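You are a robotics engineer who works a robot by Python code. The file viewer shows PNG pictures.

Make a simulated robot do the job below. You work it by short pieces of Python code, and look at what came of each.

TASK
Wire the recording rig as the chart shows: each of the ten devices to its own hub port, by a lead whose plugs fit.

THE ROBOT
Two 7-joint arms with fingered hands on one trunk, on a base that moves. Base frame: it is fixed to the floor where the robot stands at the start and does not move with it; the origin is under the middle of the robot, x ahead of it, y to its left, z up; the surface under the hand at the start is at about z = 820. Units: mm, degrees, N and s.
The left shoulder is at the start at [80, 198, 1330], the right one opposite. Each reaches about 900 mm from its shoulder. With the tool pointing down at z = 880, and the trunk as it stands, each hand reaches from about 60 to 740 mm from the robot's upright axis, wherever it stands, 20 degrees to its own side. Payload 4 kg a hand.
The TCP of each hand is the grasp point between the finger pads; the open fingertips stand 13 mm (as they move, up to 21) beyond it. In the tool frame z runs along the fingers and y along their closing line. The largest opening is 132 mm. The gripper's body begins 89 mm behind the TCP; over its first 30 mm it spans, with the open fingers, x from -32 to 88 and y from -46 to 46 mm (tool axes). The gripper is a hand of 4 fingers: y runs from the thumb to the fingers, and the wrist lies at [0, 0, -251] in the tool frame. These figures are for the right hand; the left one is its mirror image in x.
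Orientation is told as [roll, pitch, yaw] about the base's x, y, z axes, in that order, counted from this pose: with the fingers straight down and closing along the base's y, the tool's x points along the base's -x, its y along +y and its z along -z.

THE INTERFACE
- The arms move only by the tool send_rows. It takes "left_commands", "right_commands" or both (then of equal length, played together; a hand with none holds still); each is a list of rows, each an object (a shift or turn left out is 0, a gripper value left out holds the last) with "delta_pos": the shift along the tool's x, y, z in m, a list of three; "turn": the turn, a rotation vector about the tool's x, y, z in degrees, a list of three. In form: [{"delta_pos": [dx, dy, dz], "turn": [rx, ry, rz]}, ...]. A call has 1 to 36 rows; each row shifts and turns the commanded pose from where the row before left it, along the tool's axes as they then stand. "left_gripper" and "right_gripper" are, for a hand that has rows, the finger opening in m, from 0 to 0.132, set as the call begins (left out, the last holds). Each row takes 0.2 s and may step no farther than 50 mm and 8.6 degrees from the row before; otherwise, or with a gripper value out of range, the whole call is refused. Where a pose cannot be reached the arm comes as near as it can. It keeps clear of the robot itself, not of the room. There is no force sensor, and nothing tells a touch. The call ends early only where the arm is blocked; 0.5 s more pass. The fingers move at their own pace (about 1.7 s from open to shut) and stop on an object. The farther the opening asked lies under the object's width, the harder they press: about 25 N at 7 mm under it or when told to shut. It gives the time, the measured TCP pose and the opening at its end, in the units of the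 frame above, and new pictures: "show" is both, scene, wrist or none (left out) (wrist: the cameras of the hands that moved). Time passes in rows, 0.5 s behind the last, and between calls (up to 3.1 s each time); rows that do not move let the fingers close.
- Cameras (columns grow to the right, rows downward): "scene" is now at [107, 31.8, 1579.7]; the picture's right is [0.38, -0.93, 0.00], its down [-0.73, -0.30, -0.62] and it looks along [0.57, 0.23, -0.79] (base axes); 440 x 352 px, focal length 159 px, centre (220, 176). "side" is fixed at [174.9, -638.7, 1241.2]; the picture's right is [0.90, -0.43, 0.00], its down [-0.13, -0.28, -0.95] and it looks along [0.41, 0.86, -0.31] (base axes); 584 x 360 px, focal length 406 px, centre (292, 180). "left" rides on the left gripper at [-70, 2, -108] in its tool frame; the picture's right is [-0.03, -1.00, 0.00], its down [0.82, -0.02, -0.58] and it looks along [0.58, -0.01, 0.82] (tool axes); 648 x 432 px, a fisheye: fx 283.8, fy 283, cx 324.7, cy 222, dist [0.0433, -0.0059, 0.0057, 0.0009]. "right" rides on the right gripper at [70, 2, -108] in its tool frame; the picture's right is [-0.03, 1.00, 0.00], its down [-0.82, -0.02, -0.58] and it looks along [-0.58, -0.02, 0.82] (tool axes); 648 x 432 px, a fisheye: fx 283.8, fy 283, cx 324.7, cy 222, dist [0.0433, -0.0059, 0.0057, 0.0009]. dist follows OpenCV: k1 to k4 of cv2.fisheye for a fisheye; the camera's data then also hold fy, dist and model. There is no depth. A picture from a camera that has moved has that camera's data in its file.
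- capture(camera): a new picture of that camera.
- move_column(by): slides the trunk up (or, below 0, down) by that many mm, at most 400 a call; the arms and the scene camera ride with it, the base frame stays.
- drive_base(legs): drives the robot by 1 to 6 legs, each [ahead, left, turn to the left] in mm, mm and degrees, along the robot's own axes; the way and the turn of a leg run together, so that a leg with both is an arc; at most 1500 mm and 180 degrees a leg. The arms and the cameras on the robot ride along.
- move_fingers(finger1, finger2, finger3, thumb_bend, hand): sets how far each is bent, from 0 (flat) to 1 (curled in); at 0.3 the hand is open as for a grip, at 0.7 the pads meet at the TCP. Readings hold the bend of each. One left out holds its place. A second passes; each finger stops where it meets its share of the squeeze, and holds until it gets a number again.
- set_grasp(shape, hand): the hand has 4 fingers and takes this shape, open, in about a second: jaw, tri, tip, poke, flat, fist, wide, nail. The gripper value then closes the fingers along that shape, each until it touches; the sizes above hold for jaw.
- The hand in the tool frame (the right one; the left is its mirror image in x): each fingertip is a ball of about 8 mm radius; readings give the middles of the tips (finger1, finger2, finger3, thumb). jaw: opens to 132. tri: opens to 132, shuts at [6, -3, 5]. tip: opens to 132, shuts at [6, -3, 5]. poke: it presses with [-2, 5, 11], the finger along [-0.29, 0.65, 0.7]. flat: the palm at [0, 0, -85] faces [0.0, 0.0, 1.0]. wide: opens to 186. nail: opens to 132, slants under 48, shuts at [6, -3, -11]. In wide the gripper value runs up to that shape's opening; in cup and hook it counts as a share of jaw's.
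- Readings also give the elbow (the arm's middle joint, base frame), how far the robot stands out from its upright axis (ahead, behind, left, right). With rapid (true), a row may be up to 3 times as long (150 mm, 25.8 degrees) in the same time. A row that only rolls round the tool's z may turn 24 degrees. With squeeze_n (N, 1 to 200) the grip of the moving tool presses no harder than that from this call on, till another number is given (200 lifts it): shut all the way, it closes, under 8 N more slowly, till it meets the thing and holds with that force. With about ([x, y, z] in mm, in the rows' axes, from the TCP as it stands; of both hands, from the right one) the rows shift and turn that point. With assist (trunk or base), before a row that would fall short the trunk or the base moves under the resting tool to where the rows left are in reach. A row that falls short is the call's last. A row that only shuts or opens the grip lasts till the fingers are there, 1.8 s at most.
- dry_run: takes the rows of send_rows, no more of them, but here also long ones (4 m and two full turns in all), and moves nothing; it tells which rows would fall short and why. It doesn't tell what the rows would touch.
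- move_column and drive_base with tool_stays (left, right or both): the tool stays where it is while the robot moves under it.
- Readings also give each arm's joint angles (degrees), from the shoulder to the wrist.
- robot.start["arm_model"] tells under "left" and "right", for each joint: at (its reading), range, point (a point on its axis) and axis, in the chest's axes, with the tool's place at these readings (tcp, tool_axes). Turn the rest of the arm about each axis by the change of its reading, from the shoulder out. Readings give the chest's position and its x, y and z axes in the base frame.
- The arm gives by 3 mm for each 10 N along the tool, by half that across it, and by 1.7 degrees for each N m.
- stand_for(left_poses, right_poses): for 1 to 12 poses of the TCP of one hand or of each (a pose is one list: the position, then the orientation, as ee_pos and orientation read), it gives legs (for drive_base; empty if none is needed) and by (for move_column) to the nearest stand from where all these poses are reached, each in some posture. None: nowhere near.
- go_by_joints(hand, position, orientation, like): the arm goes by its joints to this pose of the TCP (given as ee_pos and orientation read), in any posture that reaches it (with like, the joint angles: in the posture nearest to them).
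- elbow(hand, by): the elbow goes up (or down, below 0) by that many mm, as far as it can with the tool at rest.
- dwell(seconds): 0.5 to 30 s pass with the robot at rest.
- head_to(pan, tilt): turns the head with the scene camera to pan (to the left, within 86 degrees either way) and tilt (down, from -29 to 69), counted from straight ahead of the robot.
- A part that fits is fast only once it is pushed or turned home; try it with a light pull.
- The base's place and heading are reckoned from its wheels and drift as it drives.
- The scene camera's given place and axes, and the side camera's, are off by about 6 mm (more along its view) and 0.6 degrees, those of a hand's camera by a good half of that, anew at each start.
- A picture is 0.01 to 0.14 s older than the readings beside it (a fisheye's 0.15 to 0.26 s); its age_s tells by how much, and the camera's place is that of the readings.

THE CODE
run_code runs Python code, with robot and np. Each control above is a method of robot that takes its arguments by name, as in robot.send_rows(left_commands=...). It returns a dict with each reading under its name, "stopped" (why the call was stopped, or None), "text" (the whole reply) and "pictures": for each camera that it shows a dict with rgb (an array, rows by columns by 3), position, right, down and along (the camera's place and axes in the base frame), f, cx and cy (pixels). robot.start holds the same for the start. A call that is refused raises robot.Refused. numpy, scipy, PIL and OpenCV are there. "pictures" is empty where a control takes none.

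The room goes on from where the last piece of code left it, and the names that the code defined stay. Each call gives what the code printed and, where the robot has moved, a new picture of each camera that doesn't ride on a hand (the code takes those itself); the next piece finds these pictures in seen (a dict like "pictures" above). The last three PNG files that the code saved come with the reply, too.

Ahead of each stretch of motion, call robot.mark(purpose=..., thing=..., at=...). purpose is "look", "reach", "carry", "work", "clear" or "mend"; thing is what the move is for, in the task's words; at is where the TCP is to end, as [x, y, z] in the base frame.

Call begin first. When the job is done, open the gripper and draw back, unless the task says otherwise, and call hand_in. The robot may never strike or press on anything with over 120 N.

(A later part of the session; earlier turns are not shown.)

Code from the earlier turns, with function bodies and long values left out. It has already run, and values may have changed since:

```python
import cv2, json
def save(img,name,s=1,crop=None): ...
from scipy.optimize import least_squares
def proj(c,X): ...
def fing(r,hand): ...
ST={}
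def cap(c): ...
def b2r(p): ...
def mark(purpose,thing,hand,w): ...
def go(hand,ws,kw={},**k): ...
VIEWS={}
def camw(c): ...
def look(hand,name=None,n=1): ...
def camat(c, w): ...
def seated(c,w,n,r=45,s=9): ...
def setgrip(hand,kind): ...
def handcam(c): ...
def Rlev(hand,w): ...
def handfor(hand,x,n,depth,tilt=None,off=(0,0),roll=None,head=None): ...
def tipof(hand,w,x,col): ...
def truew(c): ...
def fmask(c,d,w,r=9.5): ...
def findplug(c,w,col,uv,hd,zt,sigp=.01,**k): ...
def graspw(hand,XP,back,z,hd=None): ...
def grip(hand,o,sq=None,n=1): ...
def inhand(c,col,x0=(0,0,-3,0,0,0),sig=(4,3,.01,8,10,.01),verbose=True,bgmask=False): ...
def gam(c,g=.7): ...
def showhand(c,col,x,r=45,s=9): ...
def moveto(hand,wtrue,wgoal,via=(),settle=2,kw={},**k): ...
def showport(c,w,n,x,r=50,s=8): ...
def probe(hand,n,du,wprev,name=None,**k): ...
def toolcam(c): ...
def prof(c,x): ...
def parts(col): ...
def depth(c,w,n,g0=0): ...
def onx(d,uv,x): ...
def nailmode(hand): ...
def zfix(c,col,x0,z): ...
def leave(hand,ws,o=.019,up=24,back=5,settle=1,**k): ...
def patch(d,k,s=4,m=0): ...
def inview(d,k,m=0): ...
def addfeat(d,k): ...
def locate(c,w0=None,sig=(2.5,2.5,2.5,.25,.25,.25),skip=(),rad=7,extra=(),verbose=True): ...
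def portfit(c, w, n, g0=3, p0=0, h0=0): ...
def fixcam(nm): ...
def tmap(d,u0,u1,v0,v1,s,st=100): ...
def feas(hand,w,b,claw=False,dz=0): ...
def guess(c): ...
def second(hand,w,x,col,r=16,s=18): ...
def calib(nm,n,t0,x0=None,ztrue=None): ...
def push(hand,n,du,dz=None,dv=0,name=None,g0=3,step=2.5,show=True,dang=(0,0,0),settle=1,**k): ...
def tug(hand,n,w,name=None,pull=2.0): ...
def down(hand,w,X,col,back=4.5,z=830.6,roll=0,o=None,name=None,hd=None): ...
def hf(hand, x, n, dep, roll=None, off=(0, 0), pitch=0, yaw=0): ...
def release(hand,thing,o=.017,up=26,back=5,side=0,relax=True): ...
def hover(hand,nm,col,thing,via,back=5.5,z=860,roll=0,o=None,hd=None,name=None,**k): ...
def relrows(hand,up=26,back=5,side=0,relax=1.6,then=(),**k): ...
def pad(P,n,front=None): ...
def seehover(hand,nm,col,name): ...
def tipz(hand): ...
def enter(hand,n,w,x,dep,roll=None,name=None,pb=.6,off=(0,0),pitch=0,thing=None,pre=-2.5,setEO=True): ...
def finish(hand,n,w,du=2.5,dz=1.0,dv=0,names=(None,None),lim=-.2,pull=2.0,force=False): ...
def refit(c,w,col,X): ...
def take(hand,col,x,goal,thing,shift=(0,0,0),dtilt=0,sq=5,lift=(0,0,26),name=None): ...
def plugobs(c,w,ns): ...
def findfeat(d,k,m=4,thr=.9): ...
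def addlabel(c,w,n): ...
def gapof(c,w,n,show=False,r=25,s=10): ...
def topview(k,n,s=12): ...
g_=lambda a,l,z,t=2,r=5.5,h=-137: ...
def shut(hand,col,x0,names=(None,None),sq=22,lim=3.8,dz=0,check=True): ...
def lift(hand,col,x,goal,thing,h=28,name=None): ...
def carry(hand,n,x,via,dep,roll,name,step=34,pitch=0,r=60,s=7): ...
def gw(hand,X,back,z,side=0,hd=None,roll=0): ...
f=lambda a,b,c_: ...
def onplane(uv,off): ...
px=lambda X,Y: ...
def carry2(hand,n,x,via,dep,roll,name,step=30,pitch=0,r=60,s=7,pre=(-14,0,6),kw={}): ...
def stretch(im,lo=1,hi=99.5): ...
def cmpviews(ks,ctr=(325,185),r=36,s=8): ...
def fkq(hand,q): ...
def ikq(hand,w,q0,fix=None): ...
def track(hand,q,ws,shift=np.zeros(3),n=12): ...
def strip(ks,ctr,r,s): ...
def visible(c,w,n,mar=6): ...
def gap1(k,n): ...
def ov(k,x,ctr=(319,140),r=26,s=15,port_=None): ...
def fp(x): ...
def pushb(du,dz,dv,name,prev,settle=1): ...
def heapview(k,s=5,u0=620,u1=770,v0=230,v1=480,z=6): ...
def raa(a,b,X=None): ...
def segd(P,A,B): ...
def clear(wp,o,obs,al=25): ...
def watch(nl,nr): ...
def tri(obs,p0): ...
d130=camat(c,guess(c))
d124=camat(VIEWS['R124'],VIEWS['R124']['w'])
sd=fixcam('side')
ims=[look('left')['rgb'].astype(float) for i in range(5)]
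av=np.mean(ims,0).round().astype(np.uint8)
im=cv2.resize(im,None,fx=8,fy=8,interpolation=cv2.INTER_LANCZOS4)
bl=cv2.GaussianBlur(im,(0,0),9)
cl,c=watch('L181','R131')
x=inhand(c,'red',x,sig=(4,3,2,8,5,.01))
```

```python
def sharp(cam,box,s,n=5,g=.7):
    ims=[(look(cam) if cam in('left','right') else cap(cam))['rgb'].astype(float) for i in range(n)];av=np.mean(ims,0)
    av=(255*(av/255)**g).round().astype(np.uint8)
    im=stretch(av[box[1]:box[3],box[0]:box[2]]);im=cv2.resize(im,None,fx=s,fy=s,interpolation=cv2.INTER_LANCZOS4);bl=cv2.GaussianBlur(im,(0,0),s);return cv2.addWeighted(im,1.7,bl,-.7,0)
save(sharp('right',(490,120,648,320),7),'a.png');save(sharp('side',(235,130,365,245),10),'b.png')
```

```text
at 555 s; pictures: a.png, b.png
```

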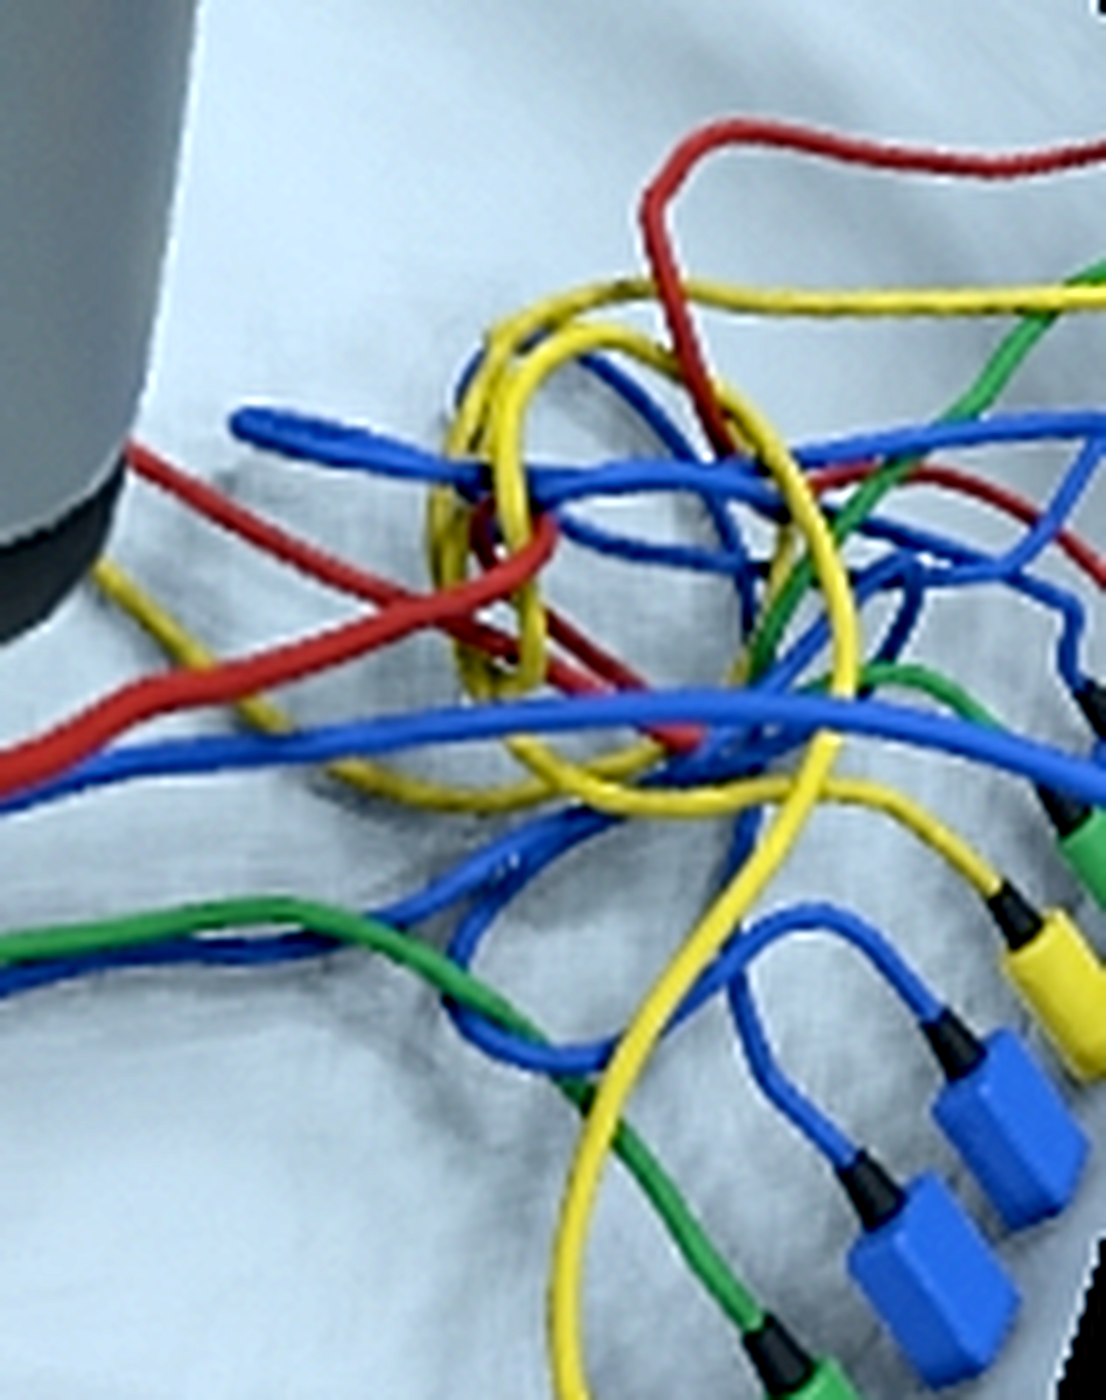

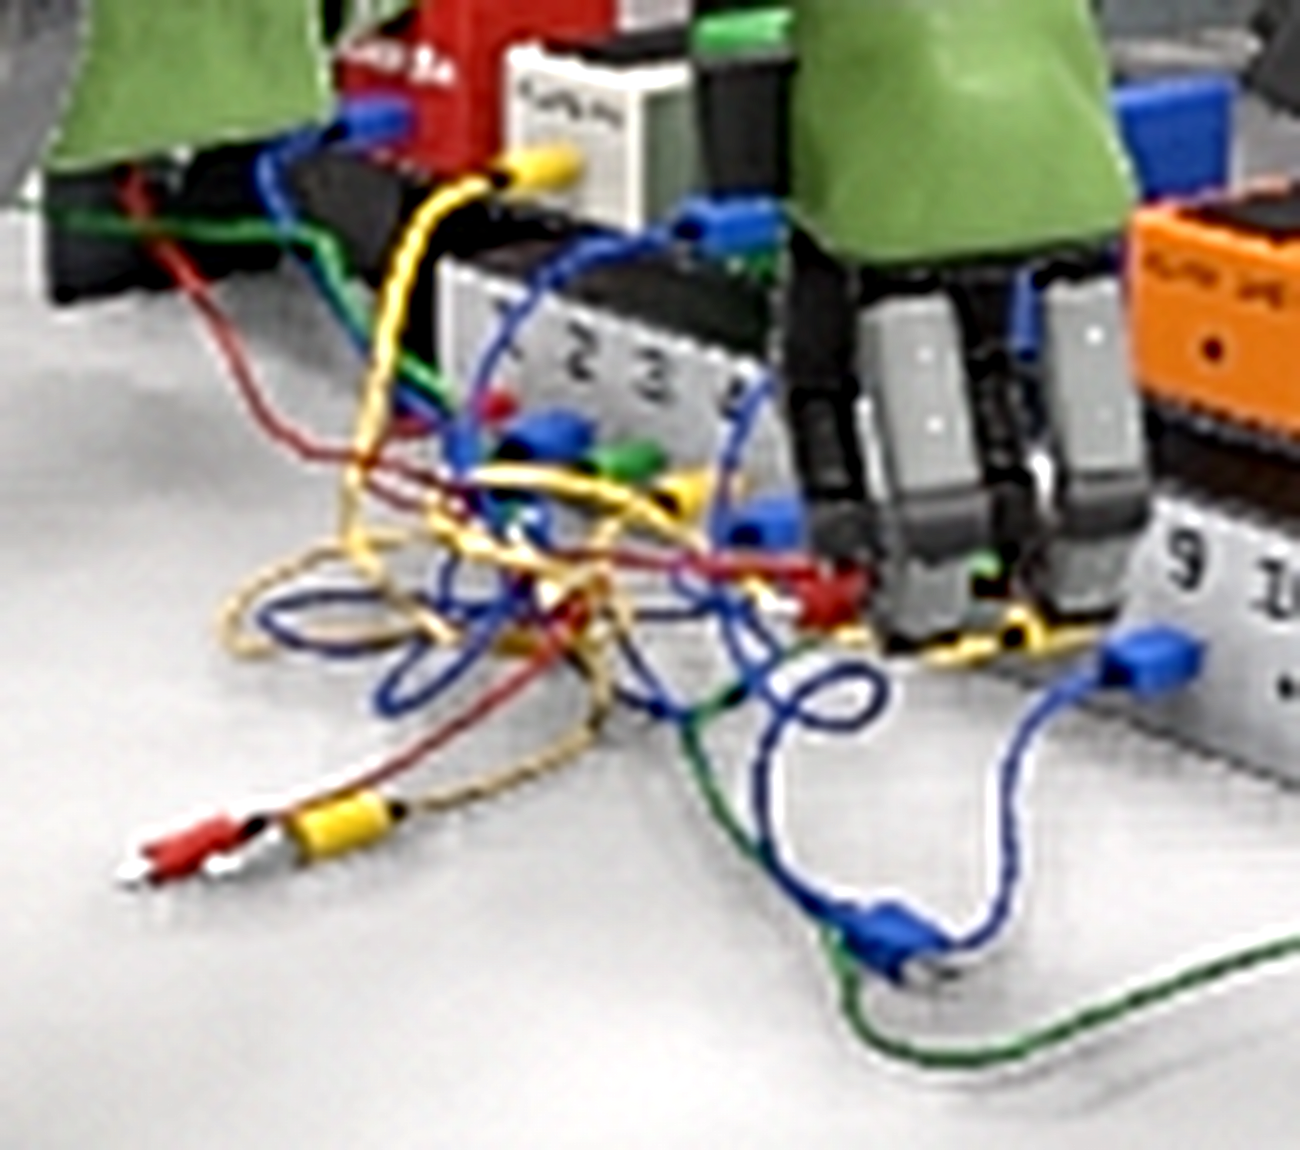

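```python
go('right',[[606,-155,935,148,-4,0]],step=20,kw=dict(settle=1))
c=look('right','R132');x=inhand(c,'red',x,sig=(4,3,2,8,5,.01))
save(sharp('right',(440,110,648,330),6),'a.png');save(sharp('side',(235,130,385,245),9),'b.png');save(sharp('scene',(180,150,320,255),9),'c.png')
```

```text
STOPPED: stopped in row 7 (right hand): the arm was blocked; the commanded pose is now the measured one
['stopped in row 7 (right hand): the arm was blocked; the commanded pose is now the measured one']
{'right': (array([ 605.45, -124.64,  938.38,  149.31,   -4.1 ,    0.4 ]), [4.6, -42.8, 89.3, 62.2, 128.7, 133.1, -113.4])}
Traceback (most recent call last):
  File "code350", line 1, in <module>
    go('right',[[606,-155,935,148,-4,0]],step=20,kw=dict(settle=1))
    ~~^^^^^^^^^^^^^^^^^^^^^^^^^^^^^^^^^^^^^^^^^^^^^^^^^^^^^^^^^^^^^
  File "code16", line 23, in go
    def go(hand,ws,kw={},**k): return safe({hand:plan(hand,ws,**k)},**kw)
                                      ~~~~^^^^^^^^^^^^^^^^^^^^^^^^^^^^^^^
  File "code16", line 22, in safe
    return run(plans,**kw)
  File "code34", line 16, in run
    if bad: print({hd:(curw(hd),ST[hd+'_joint angles']) for hd in plans});raise Halt()
                                                                          ^^^^^^^^^^^^
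Halt
at 557 s; pictures: scene, side
```

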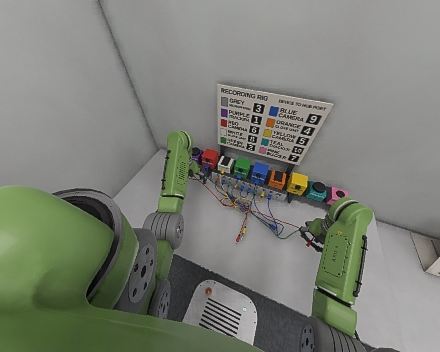

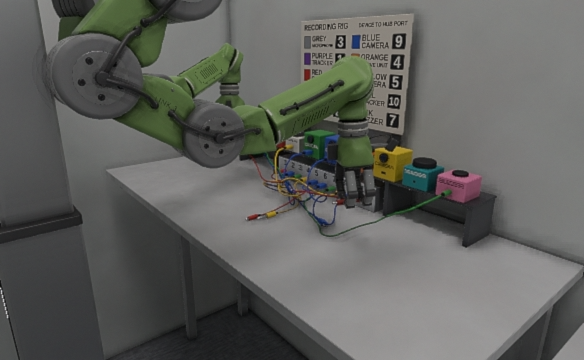

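```python
c=look('right','R132');x=inhand(c,'red',x,sig=(4,3,2,8,5,.01));fing(ST,'right');print(ST['right_elbow'],b2r(np.array(ST['right_elbow'])),ST['right_joint angles'])
save(sharp('right',(400,110,648,330),5.5),'a.png');save(sharp('side',(235,130,385,245),9),'b.png');save(sharp('scene',(180,150,320,255),9),'c.png')
```

```text
inhand [ 5.54 -0.33  0.33  1.79  4.71  0.  ] gap 6.8 tips y 165.6 ctr y 161.4 cord 11 rms 0.088
right nail 0.6 [0.76, 0.74, 0.74, 0.86] [[18.0, 5.0, -10.4], [-18.1, 10.9, -11.7], [-18.6, -11.2, -12.1], [18.8, -8.0, -10.7]] stopped in row 7 (right hand): the arm was blocked; the commanded pose is now the measured one
[322.2, -26.9, 1113.9] [ 306.63 -102.89 1113.9 ] [4.6, -42.8, 89.3, 62.2, 128.7, 133.1, -113.4]
at 557 s; pictures: a.png, b.png, c.png
```

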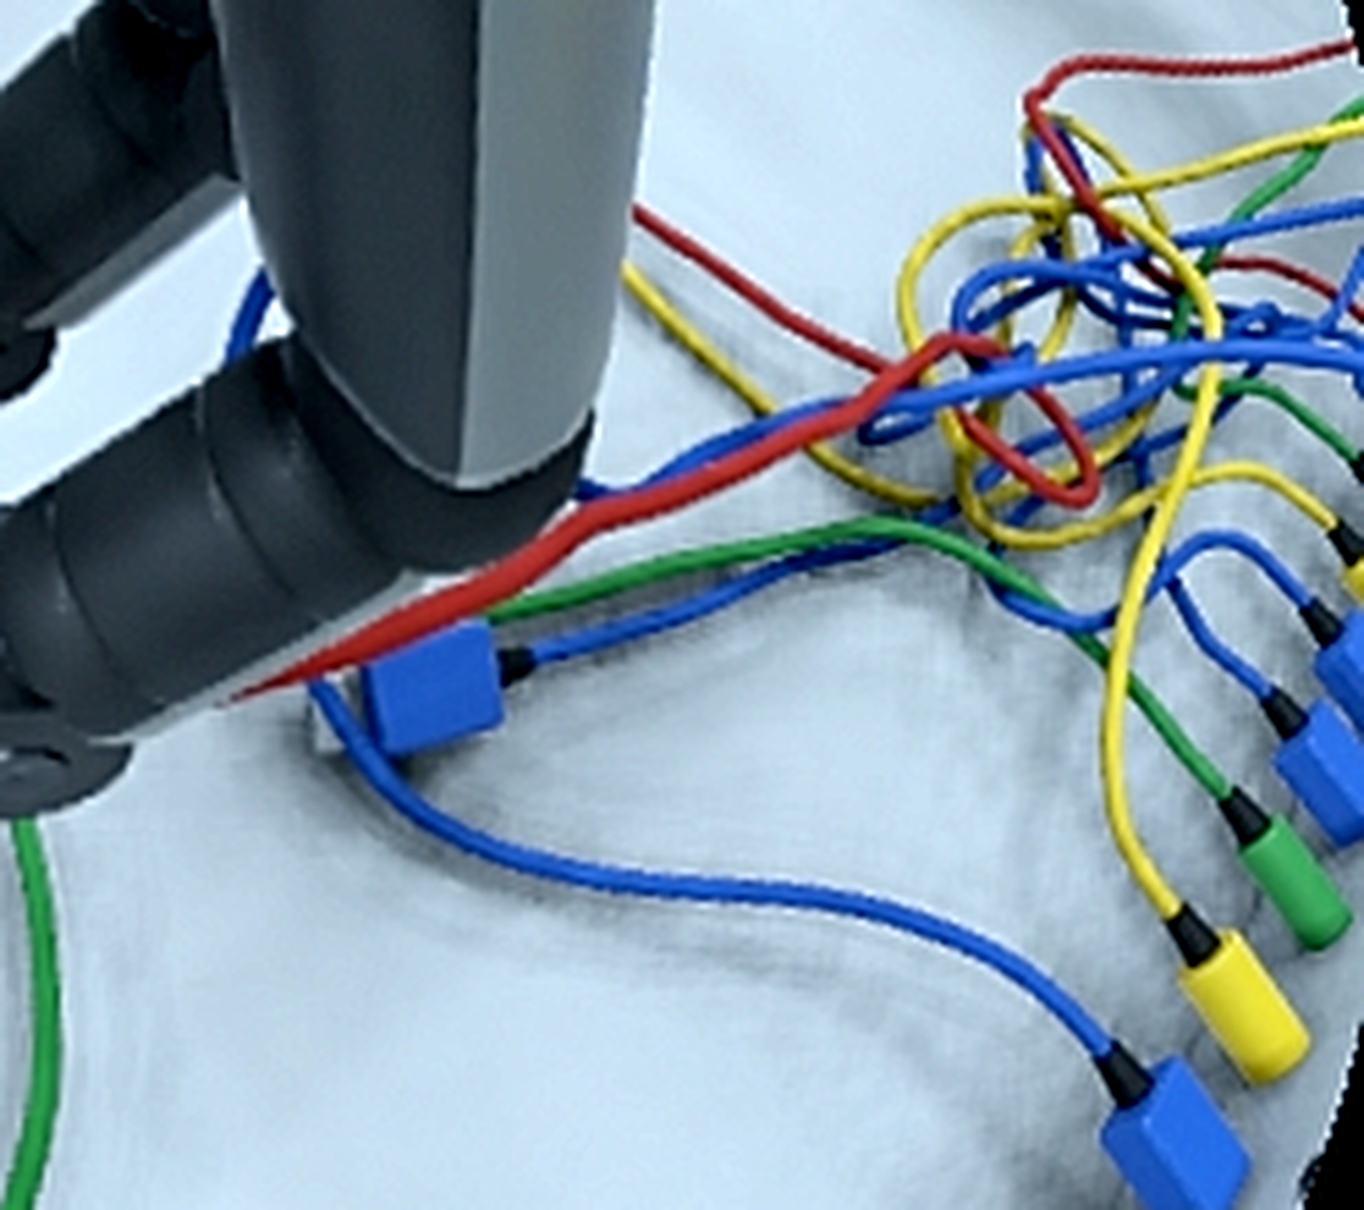

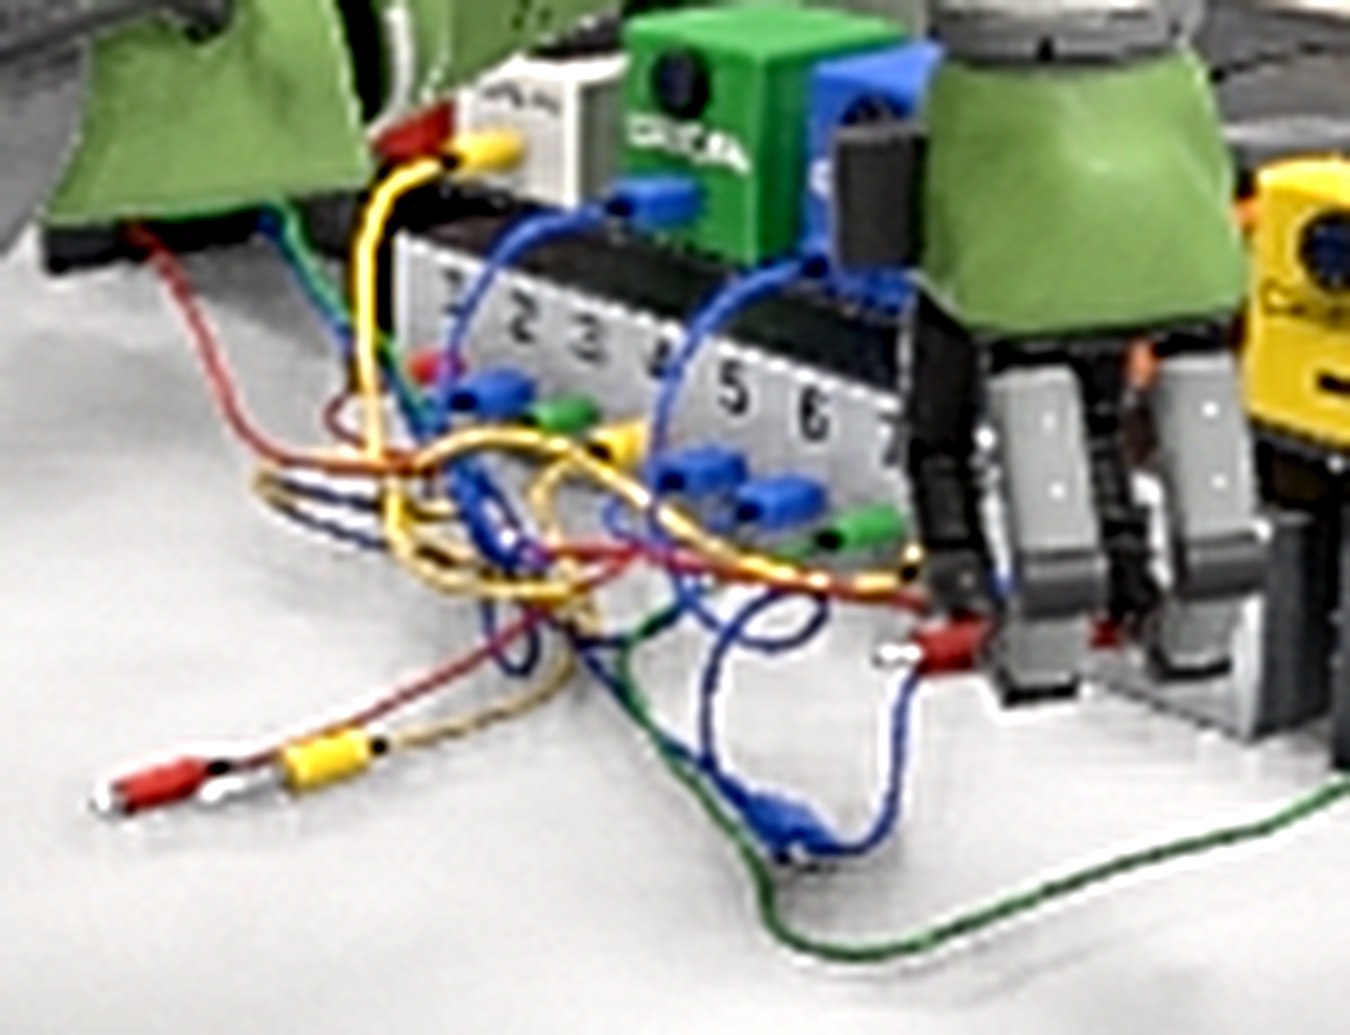

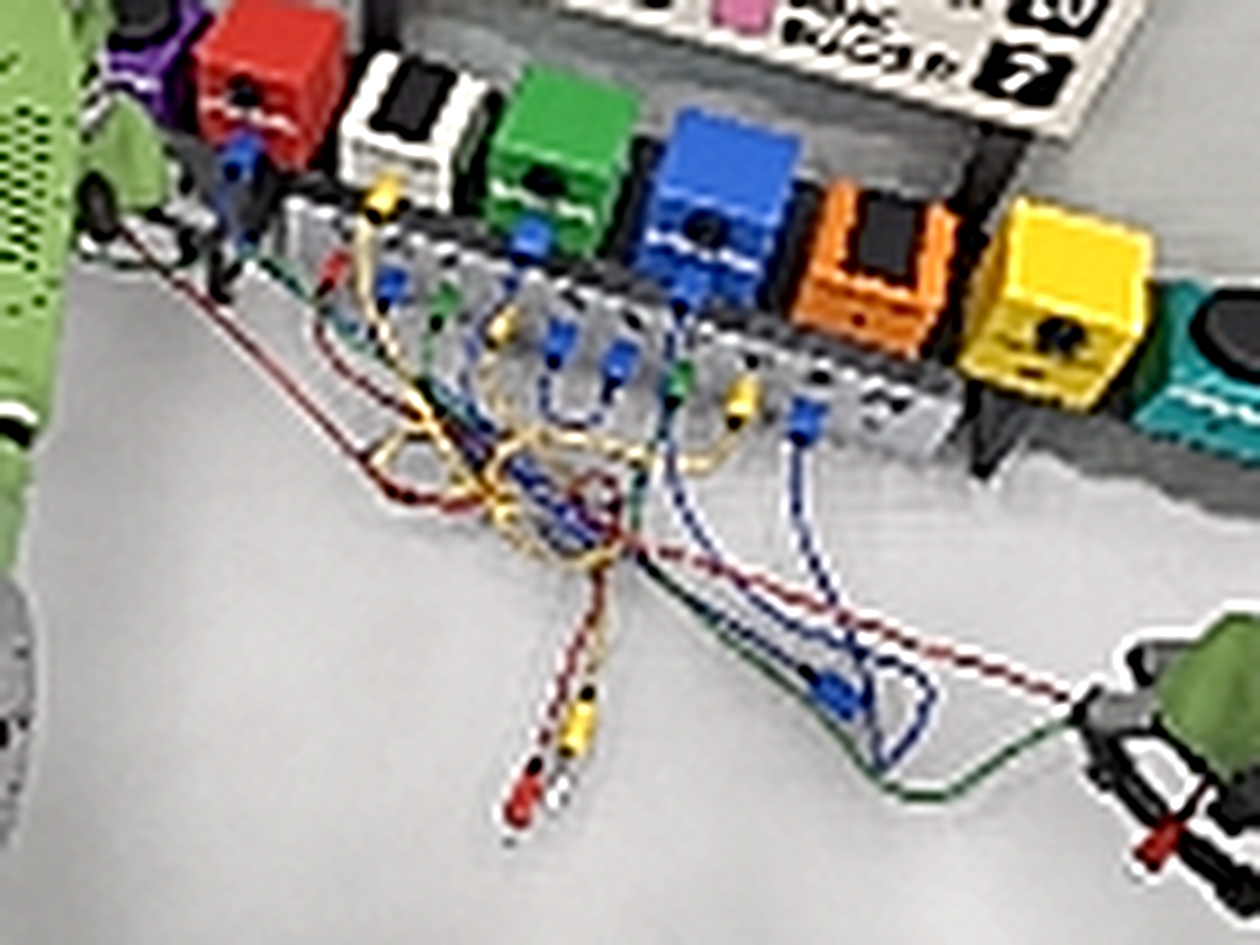

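```python
path=[[650,-150,935,148,-4,0],[668,-225,930,145,-4,0]]
track('right',ST['right_joint angles'],path+[[650,-330,920,140,-4,0],[560,-450,910,135,-4,0]])
go('right',path,step=18,kw=dict(settle=1))
c=look('right','R133');x=inhand(c,'red',x,sig=(4,3,2,8,5,.01))
save(gam(c)['rgb'],'a.png',1.6);save(sharp('side',(235,130,415,245),8),'b.png');save(sharp('scene',(180,150,340,255),8),'c.png')
```

```text
[ 650 -150  935  148   -4    0] [   8.  -28.   85.   52.  130.  132. -114.] [  -2. -188. -148.]
    [ 668 -225  930  145   -4    0] [  18.  -18.   80.   45.  133.  128. -119.] [  27. -183. -160.]
    [ 650 -330  920  140   -4    0] [  32.  -10.   75.   39.  136.  124. -125.] [  52. -184. -165.]
    [ 560 -450  910  135   -4    0] [  51.   -7.   73.   36.  139.  121. -137.] [  64. -184. -167.]
right t 559.9 w [ 668.16 -224.31  927.15  145.03   -3.9     0.1 ] err [ 0.16  0.69 -2.85  0.03  0.1   0.1 ] q [  18  -18   78   47  132  130 -120]
inhand [ 5.79 -0.36  0.03  1.79  4.83  0.  ] gap 6.7 tips y 165.6 ctr y 161.5 cord 0 rms 0.082
at 561 s; pictures: scene, side, a.png, b.png, c.png
```

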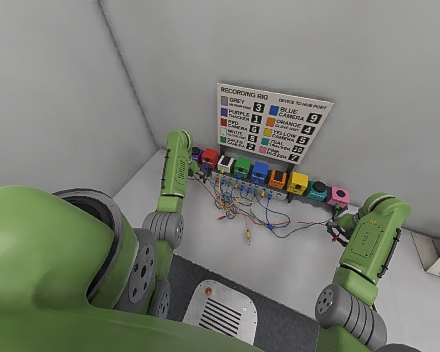

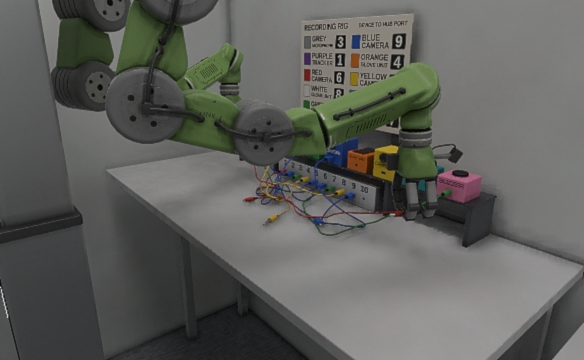

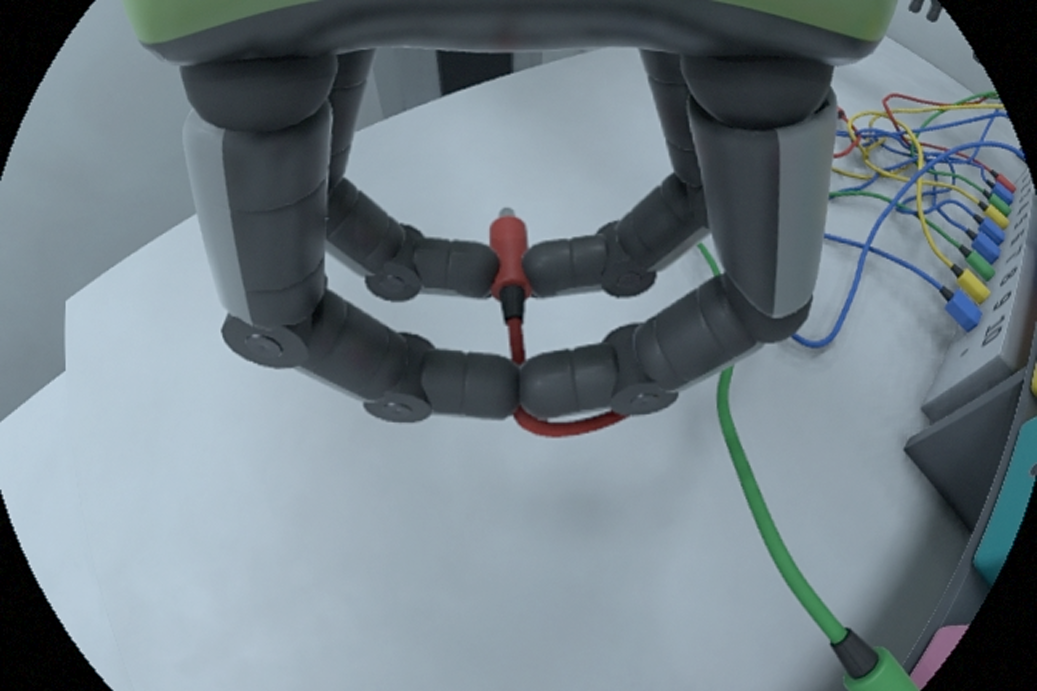

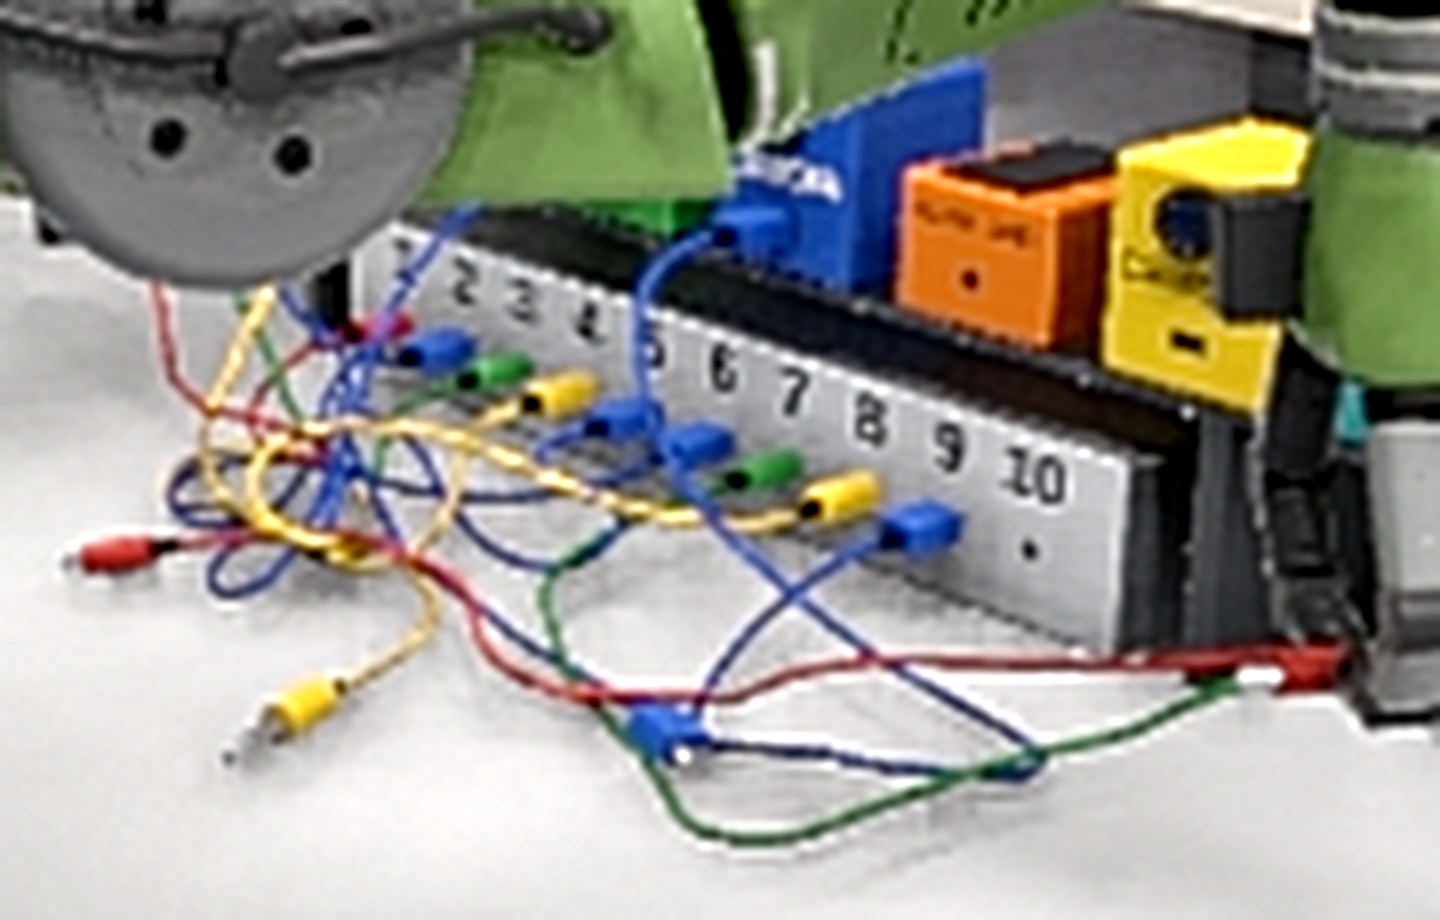

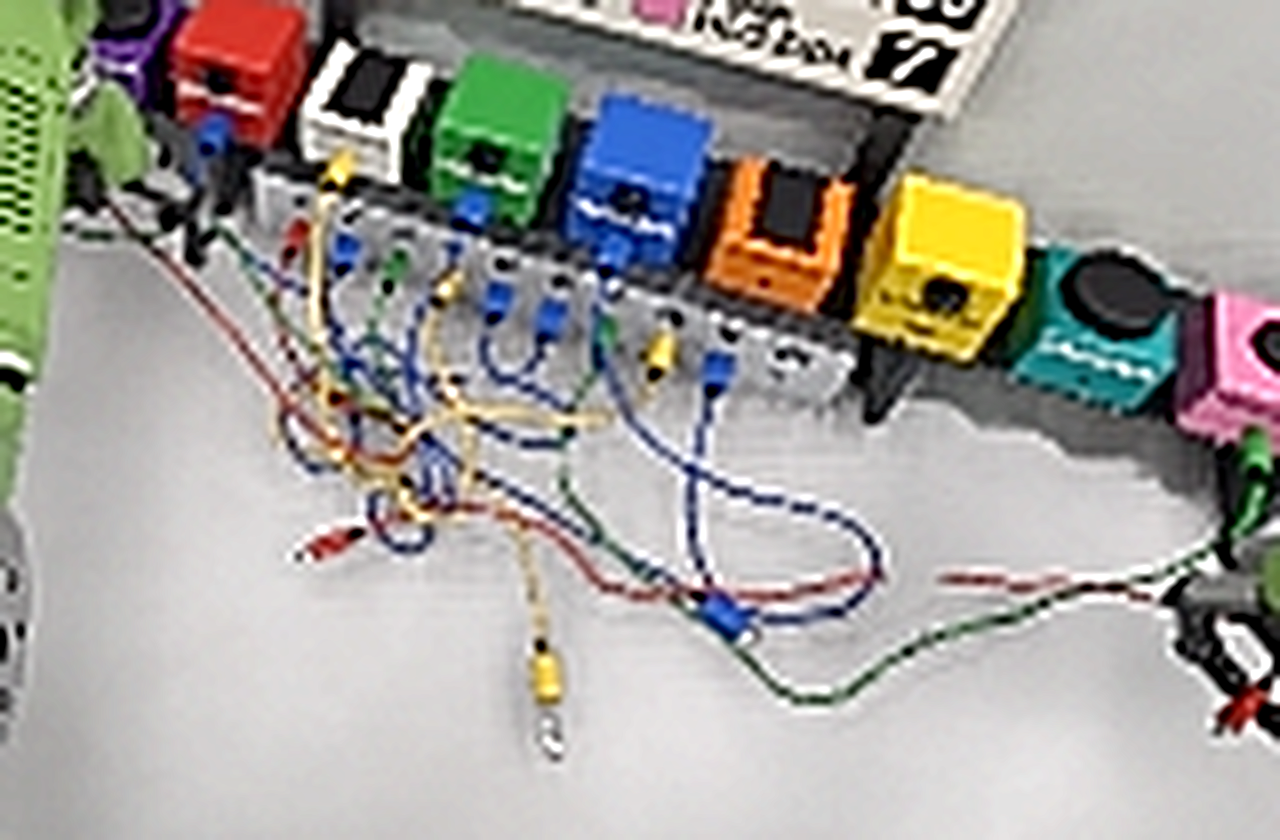

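```python
save(sharp('left',(170,80,370,290),6),'a.png');save(sharp('side',(238,165,308,215),18),'b.png')
```

```text
at 561 s; pictures: a.png, b.png
```

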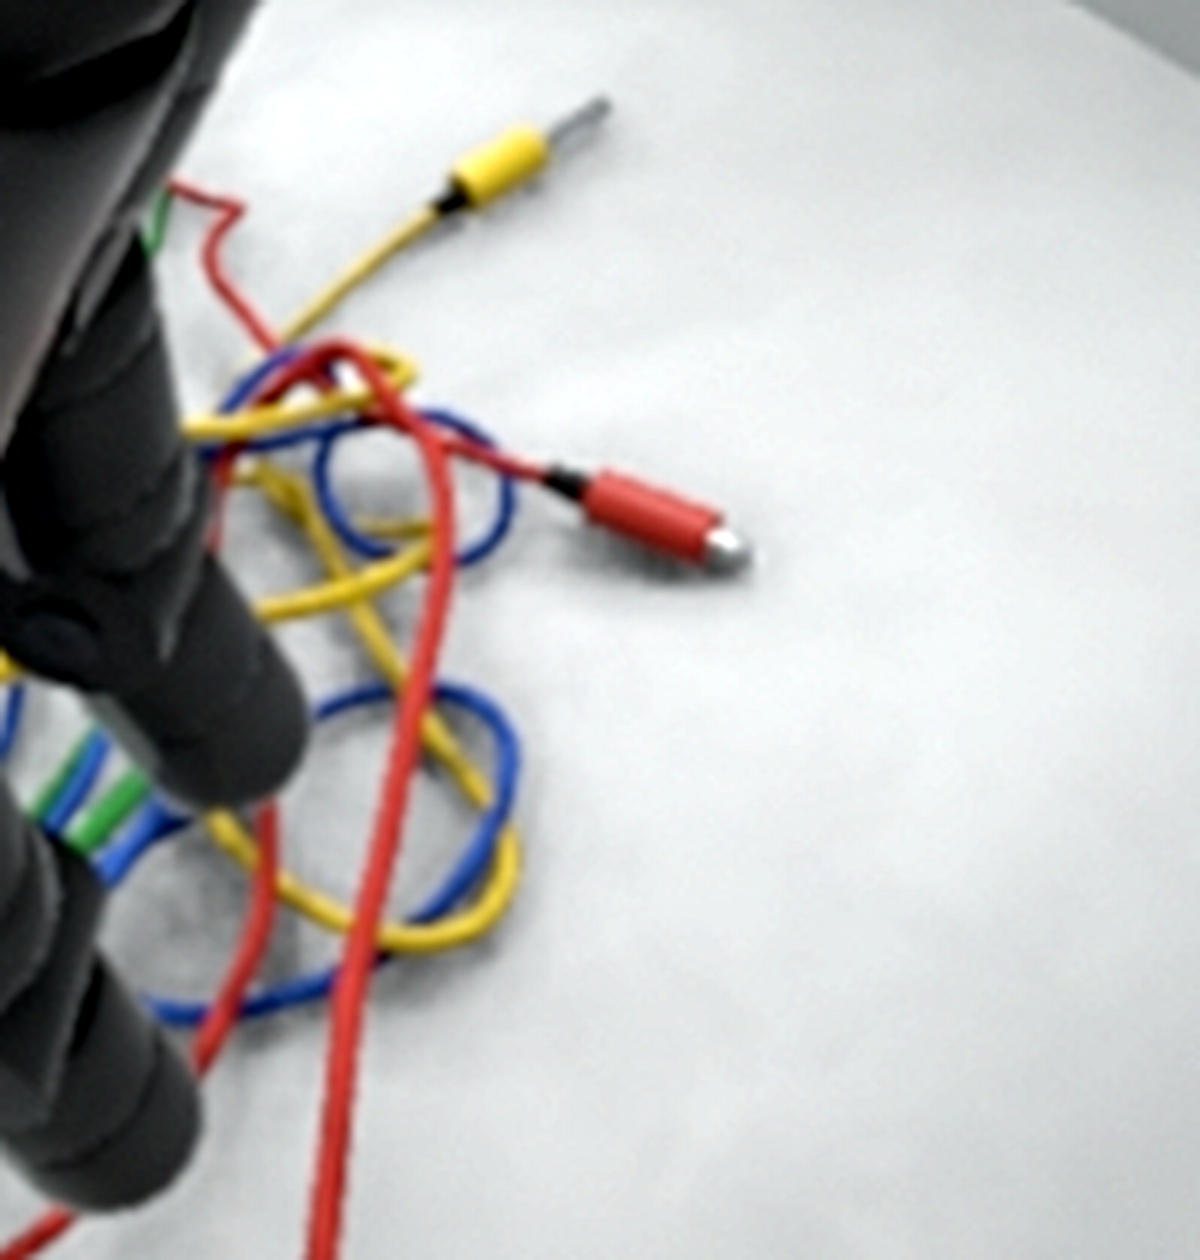

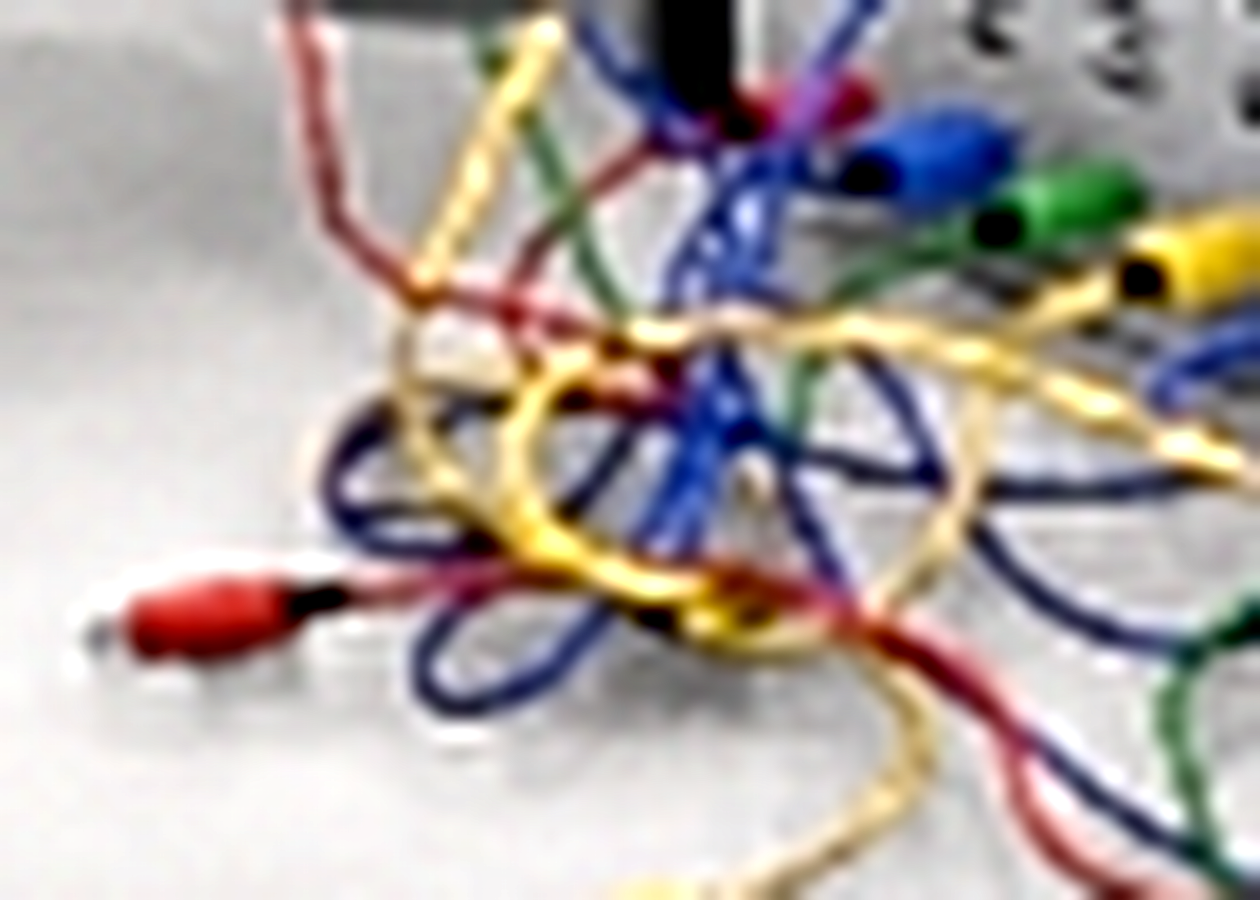

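```python
go('right',[[645,-285,925,142,-4,0],[595,-360,915,138,-4,0]],step=18,kw=dict(settle=1))
c=look('right','R134');x=inhand(c,'red',x,sig=(4,3,2,8,5,.01))
save(sharp('left',(170,80,370,290),5),'a.png');save(sharp('side',(235,130,415,245),8),'b.png');save(sharp('scene',(180,150,380,275),7),'c.png')
```

```text
right t 563.0 w [ 596.55 -360.47  912.88  137.94   -3.8     0.  ] err [ 1.55 -0.47 -2.12 -0.06  0.2   0.  ] q [  40  -18   78   46  135  127 -132]
inhand [ 4.99 -0.37  0.67  1.66  4.2   0.  ] gap 6.7 tips y 165.7 ctr y 161.7 cord -1 rms 0.076
at 563 s; pictures: scene, side, a.png, b.png, c.png
```

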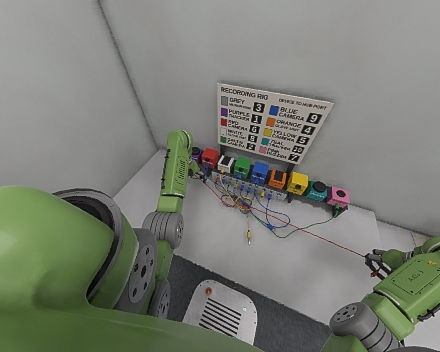

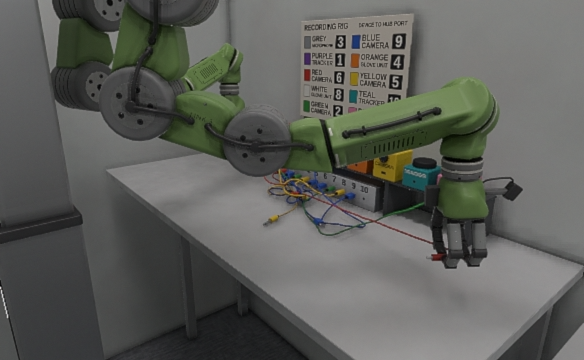

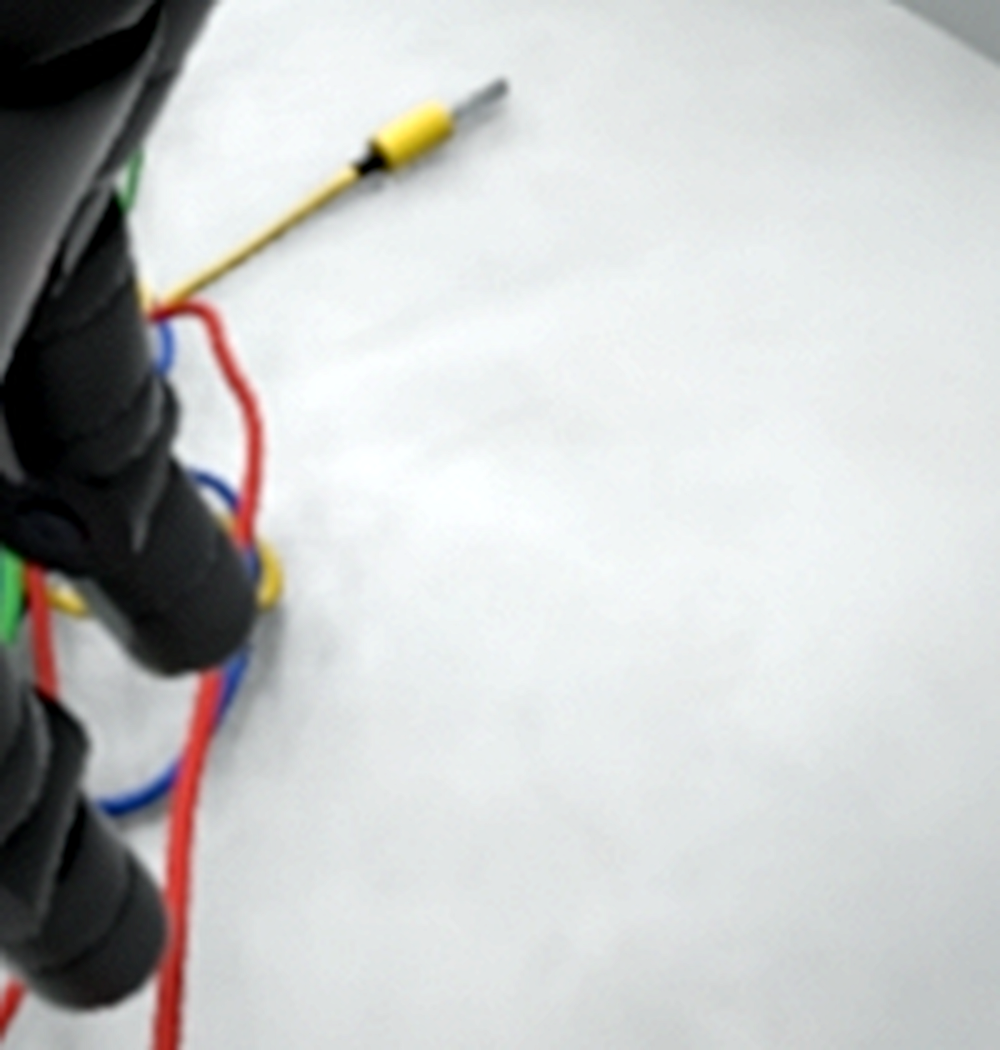

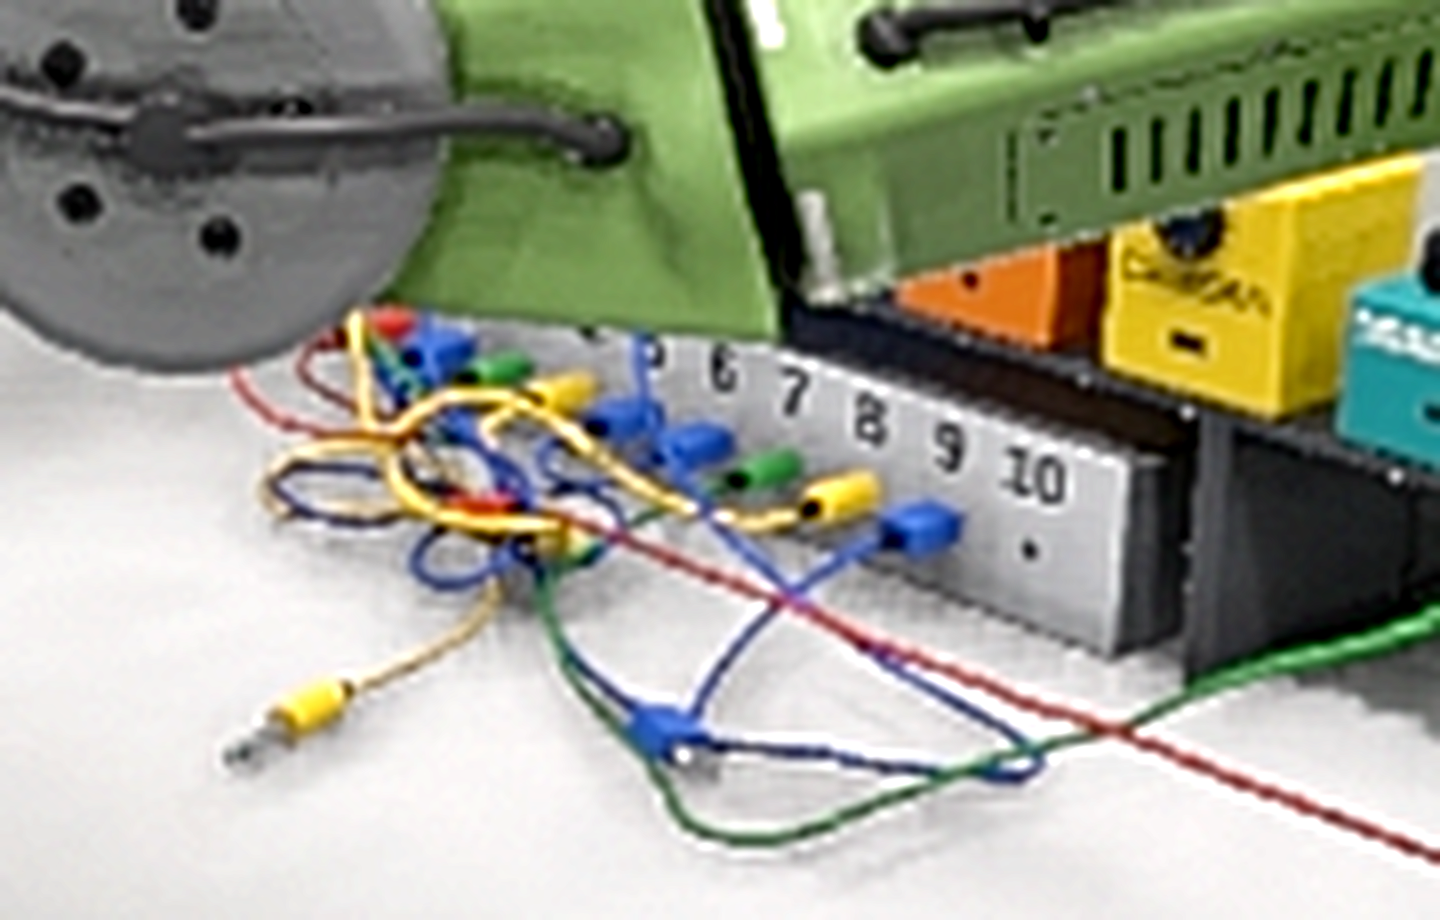

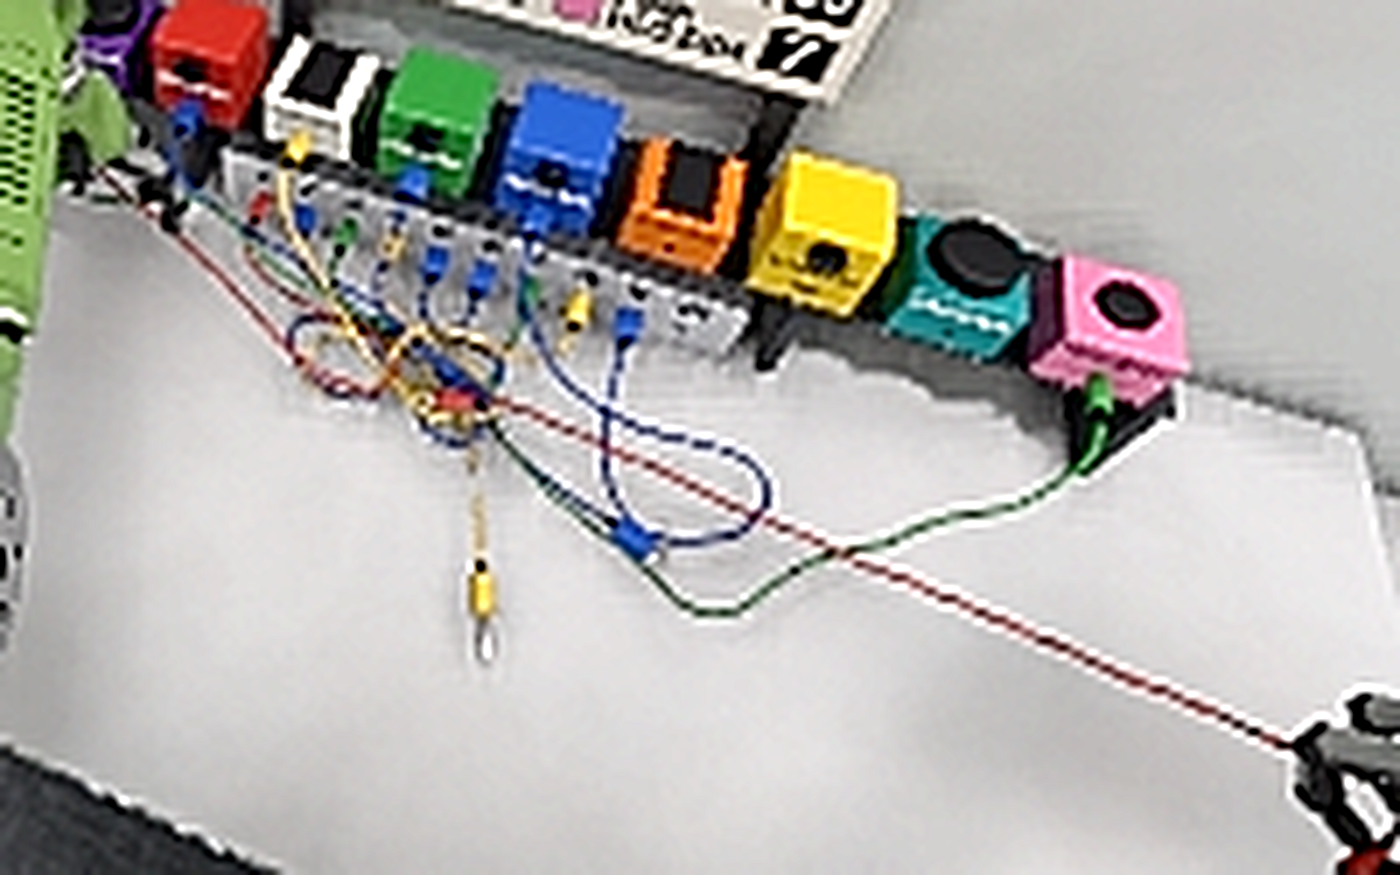

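```python
save(gam(c)['rgb'],'a.png',1.8);save(sharp('side',(262,165,327,212),20,n=8),'b.png');save(sharp('scene',(212,175,272,222),20,n=8),'c.png')
sd=fixcam('side');sc=fixcam('scene')
print(tri([(sd,(235+485/8,130+503/8)),(sc,(180+457/7,150+398/7))],np.array([700,220,860.])))
```

```text
(array([688., 149., 863.]), np.float64(0.8))
at 563 s; pictures: a.png, b.png, c.png
```

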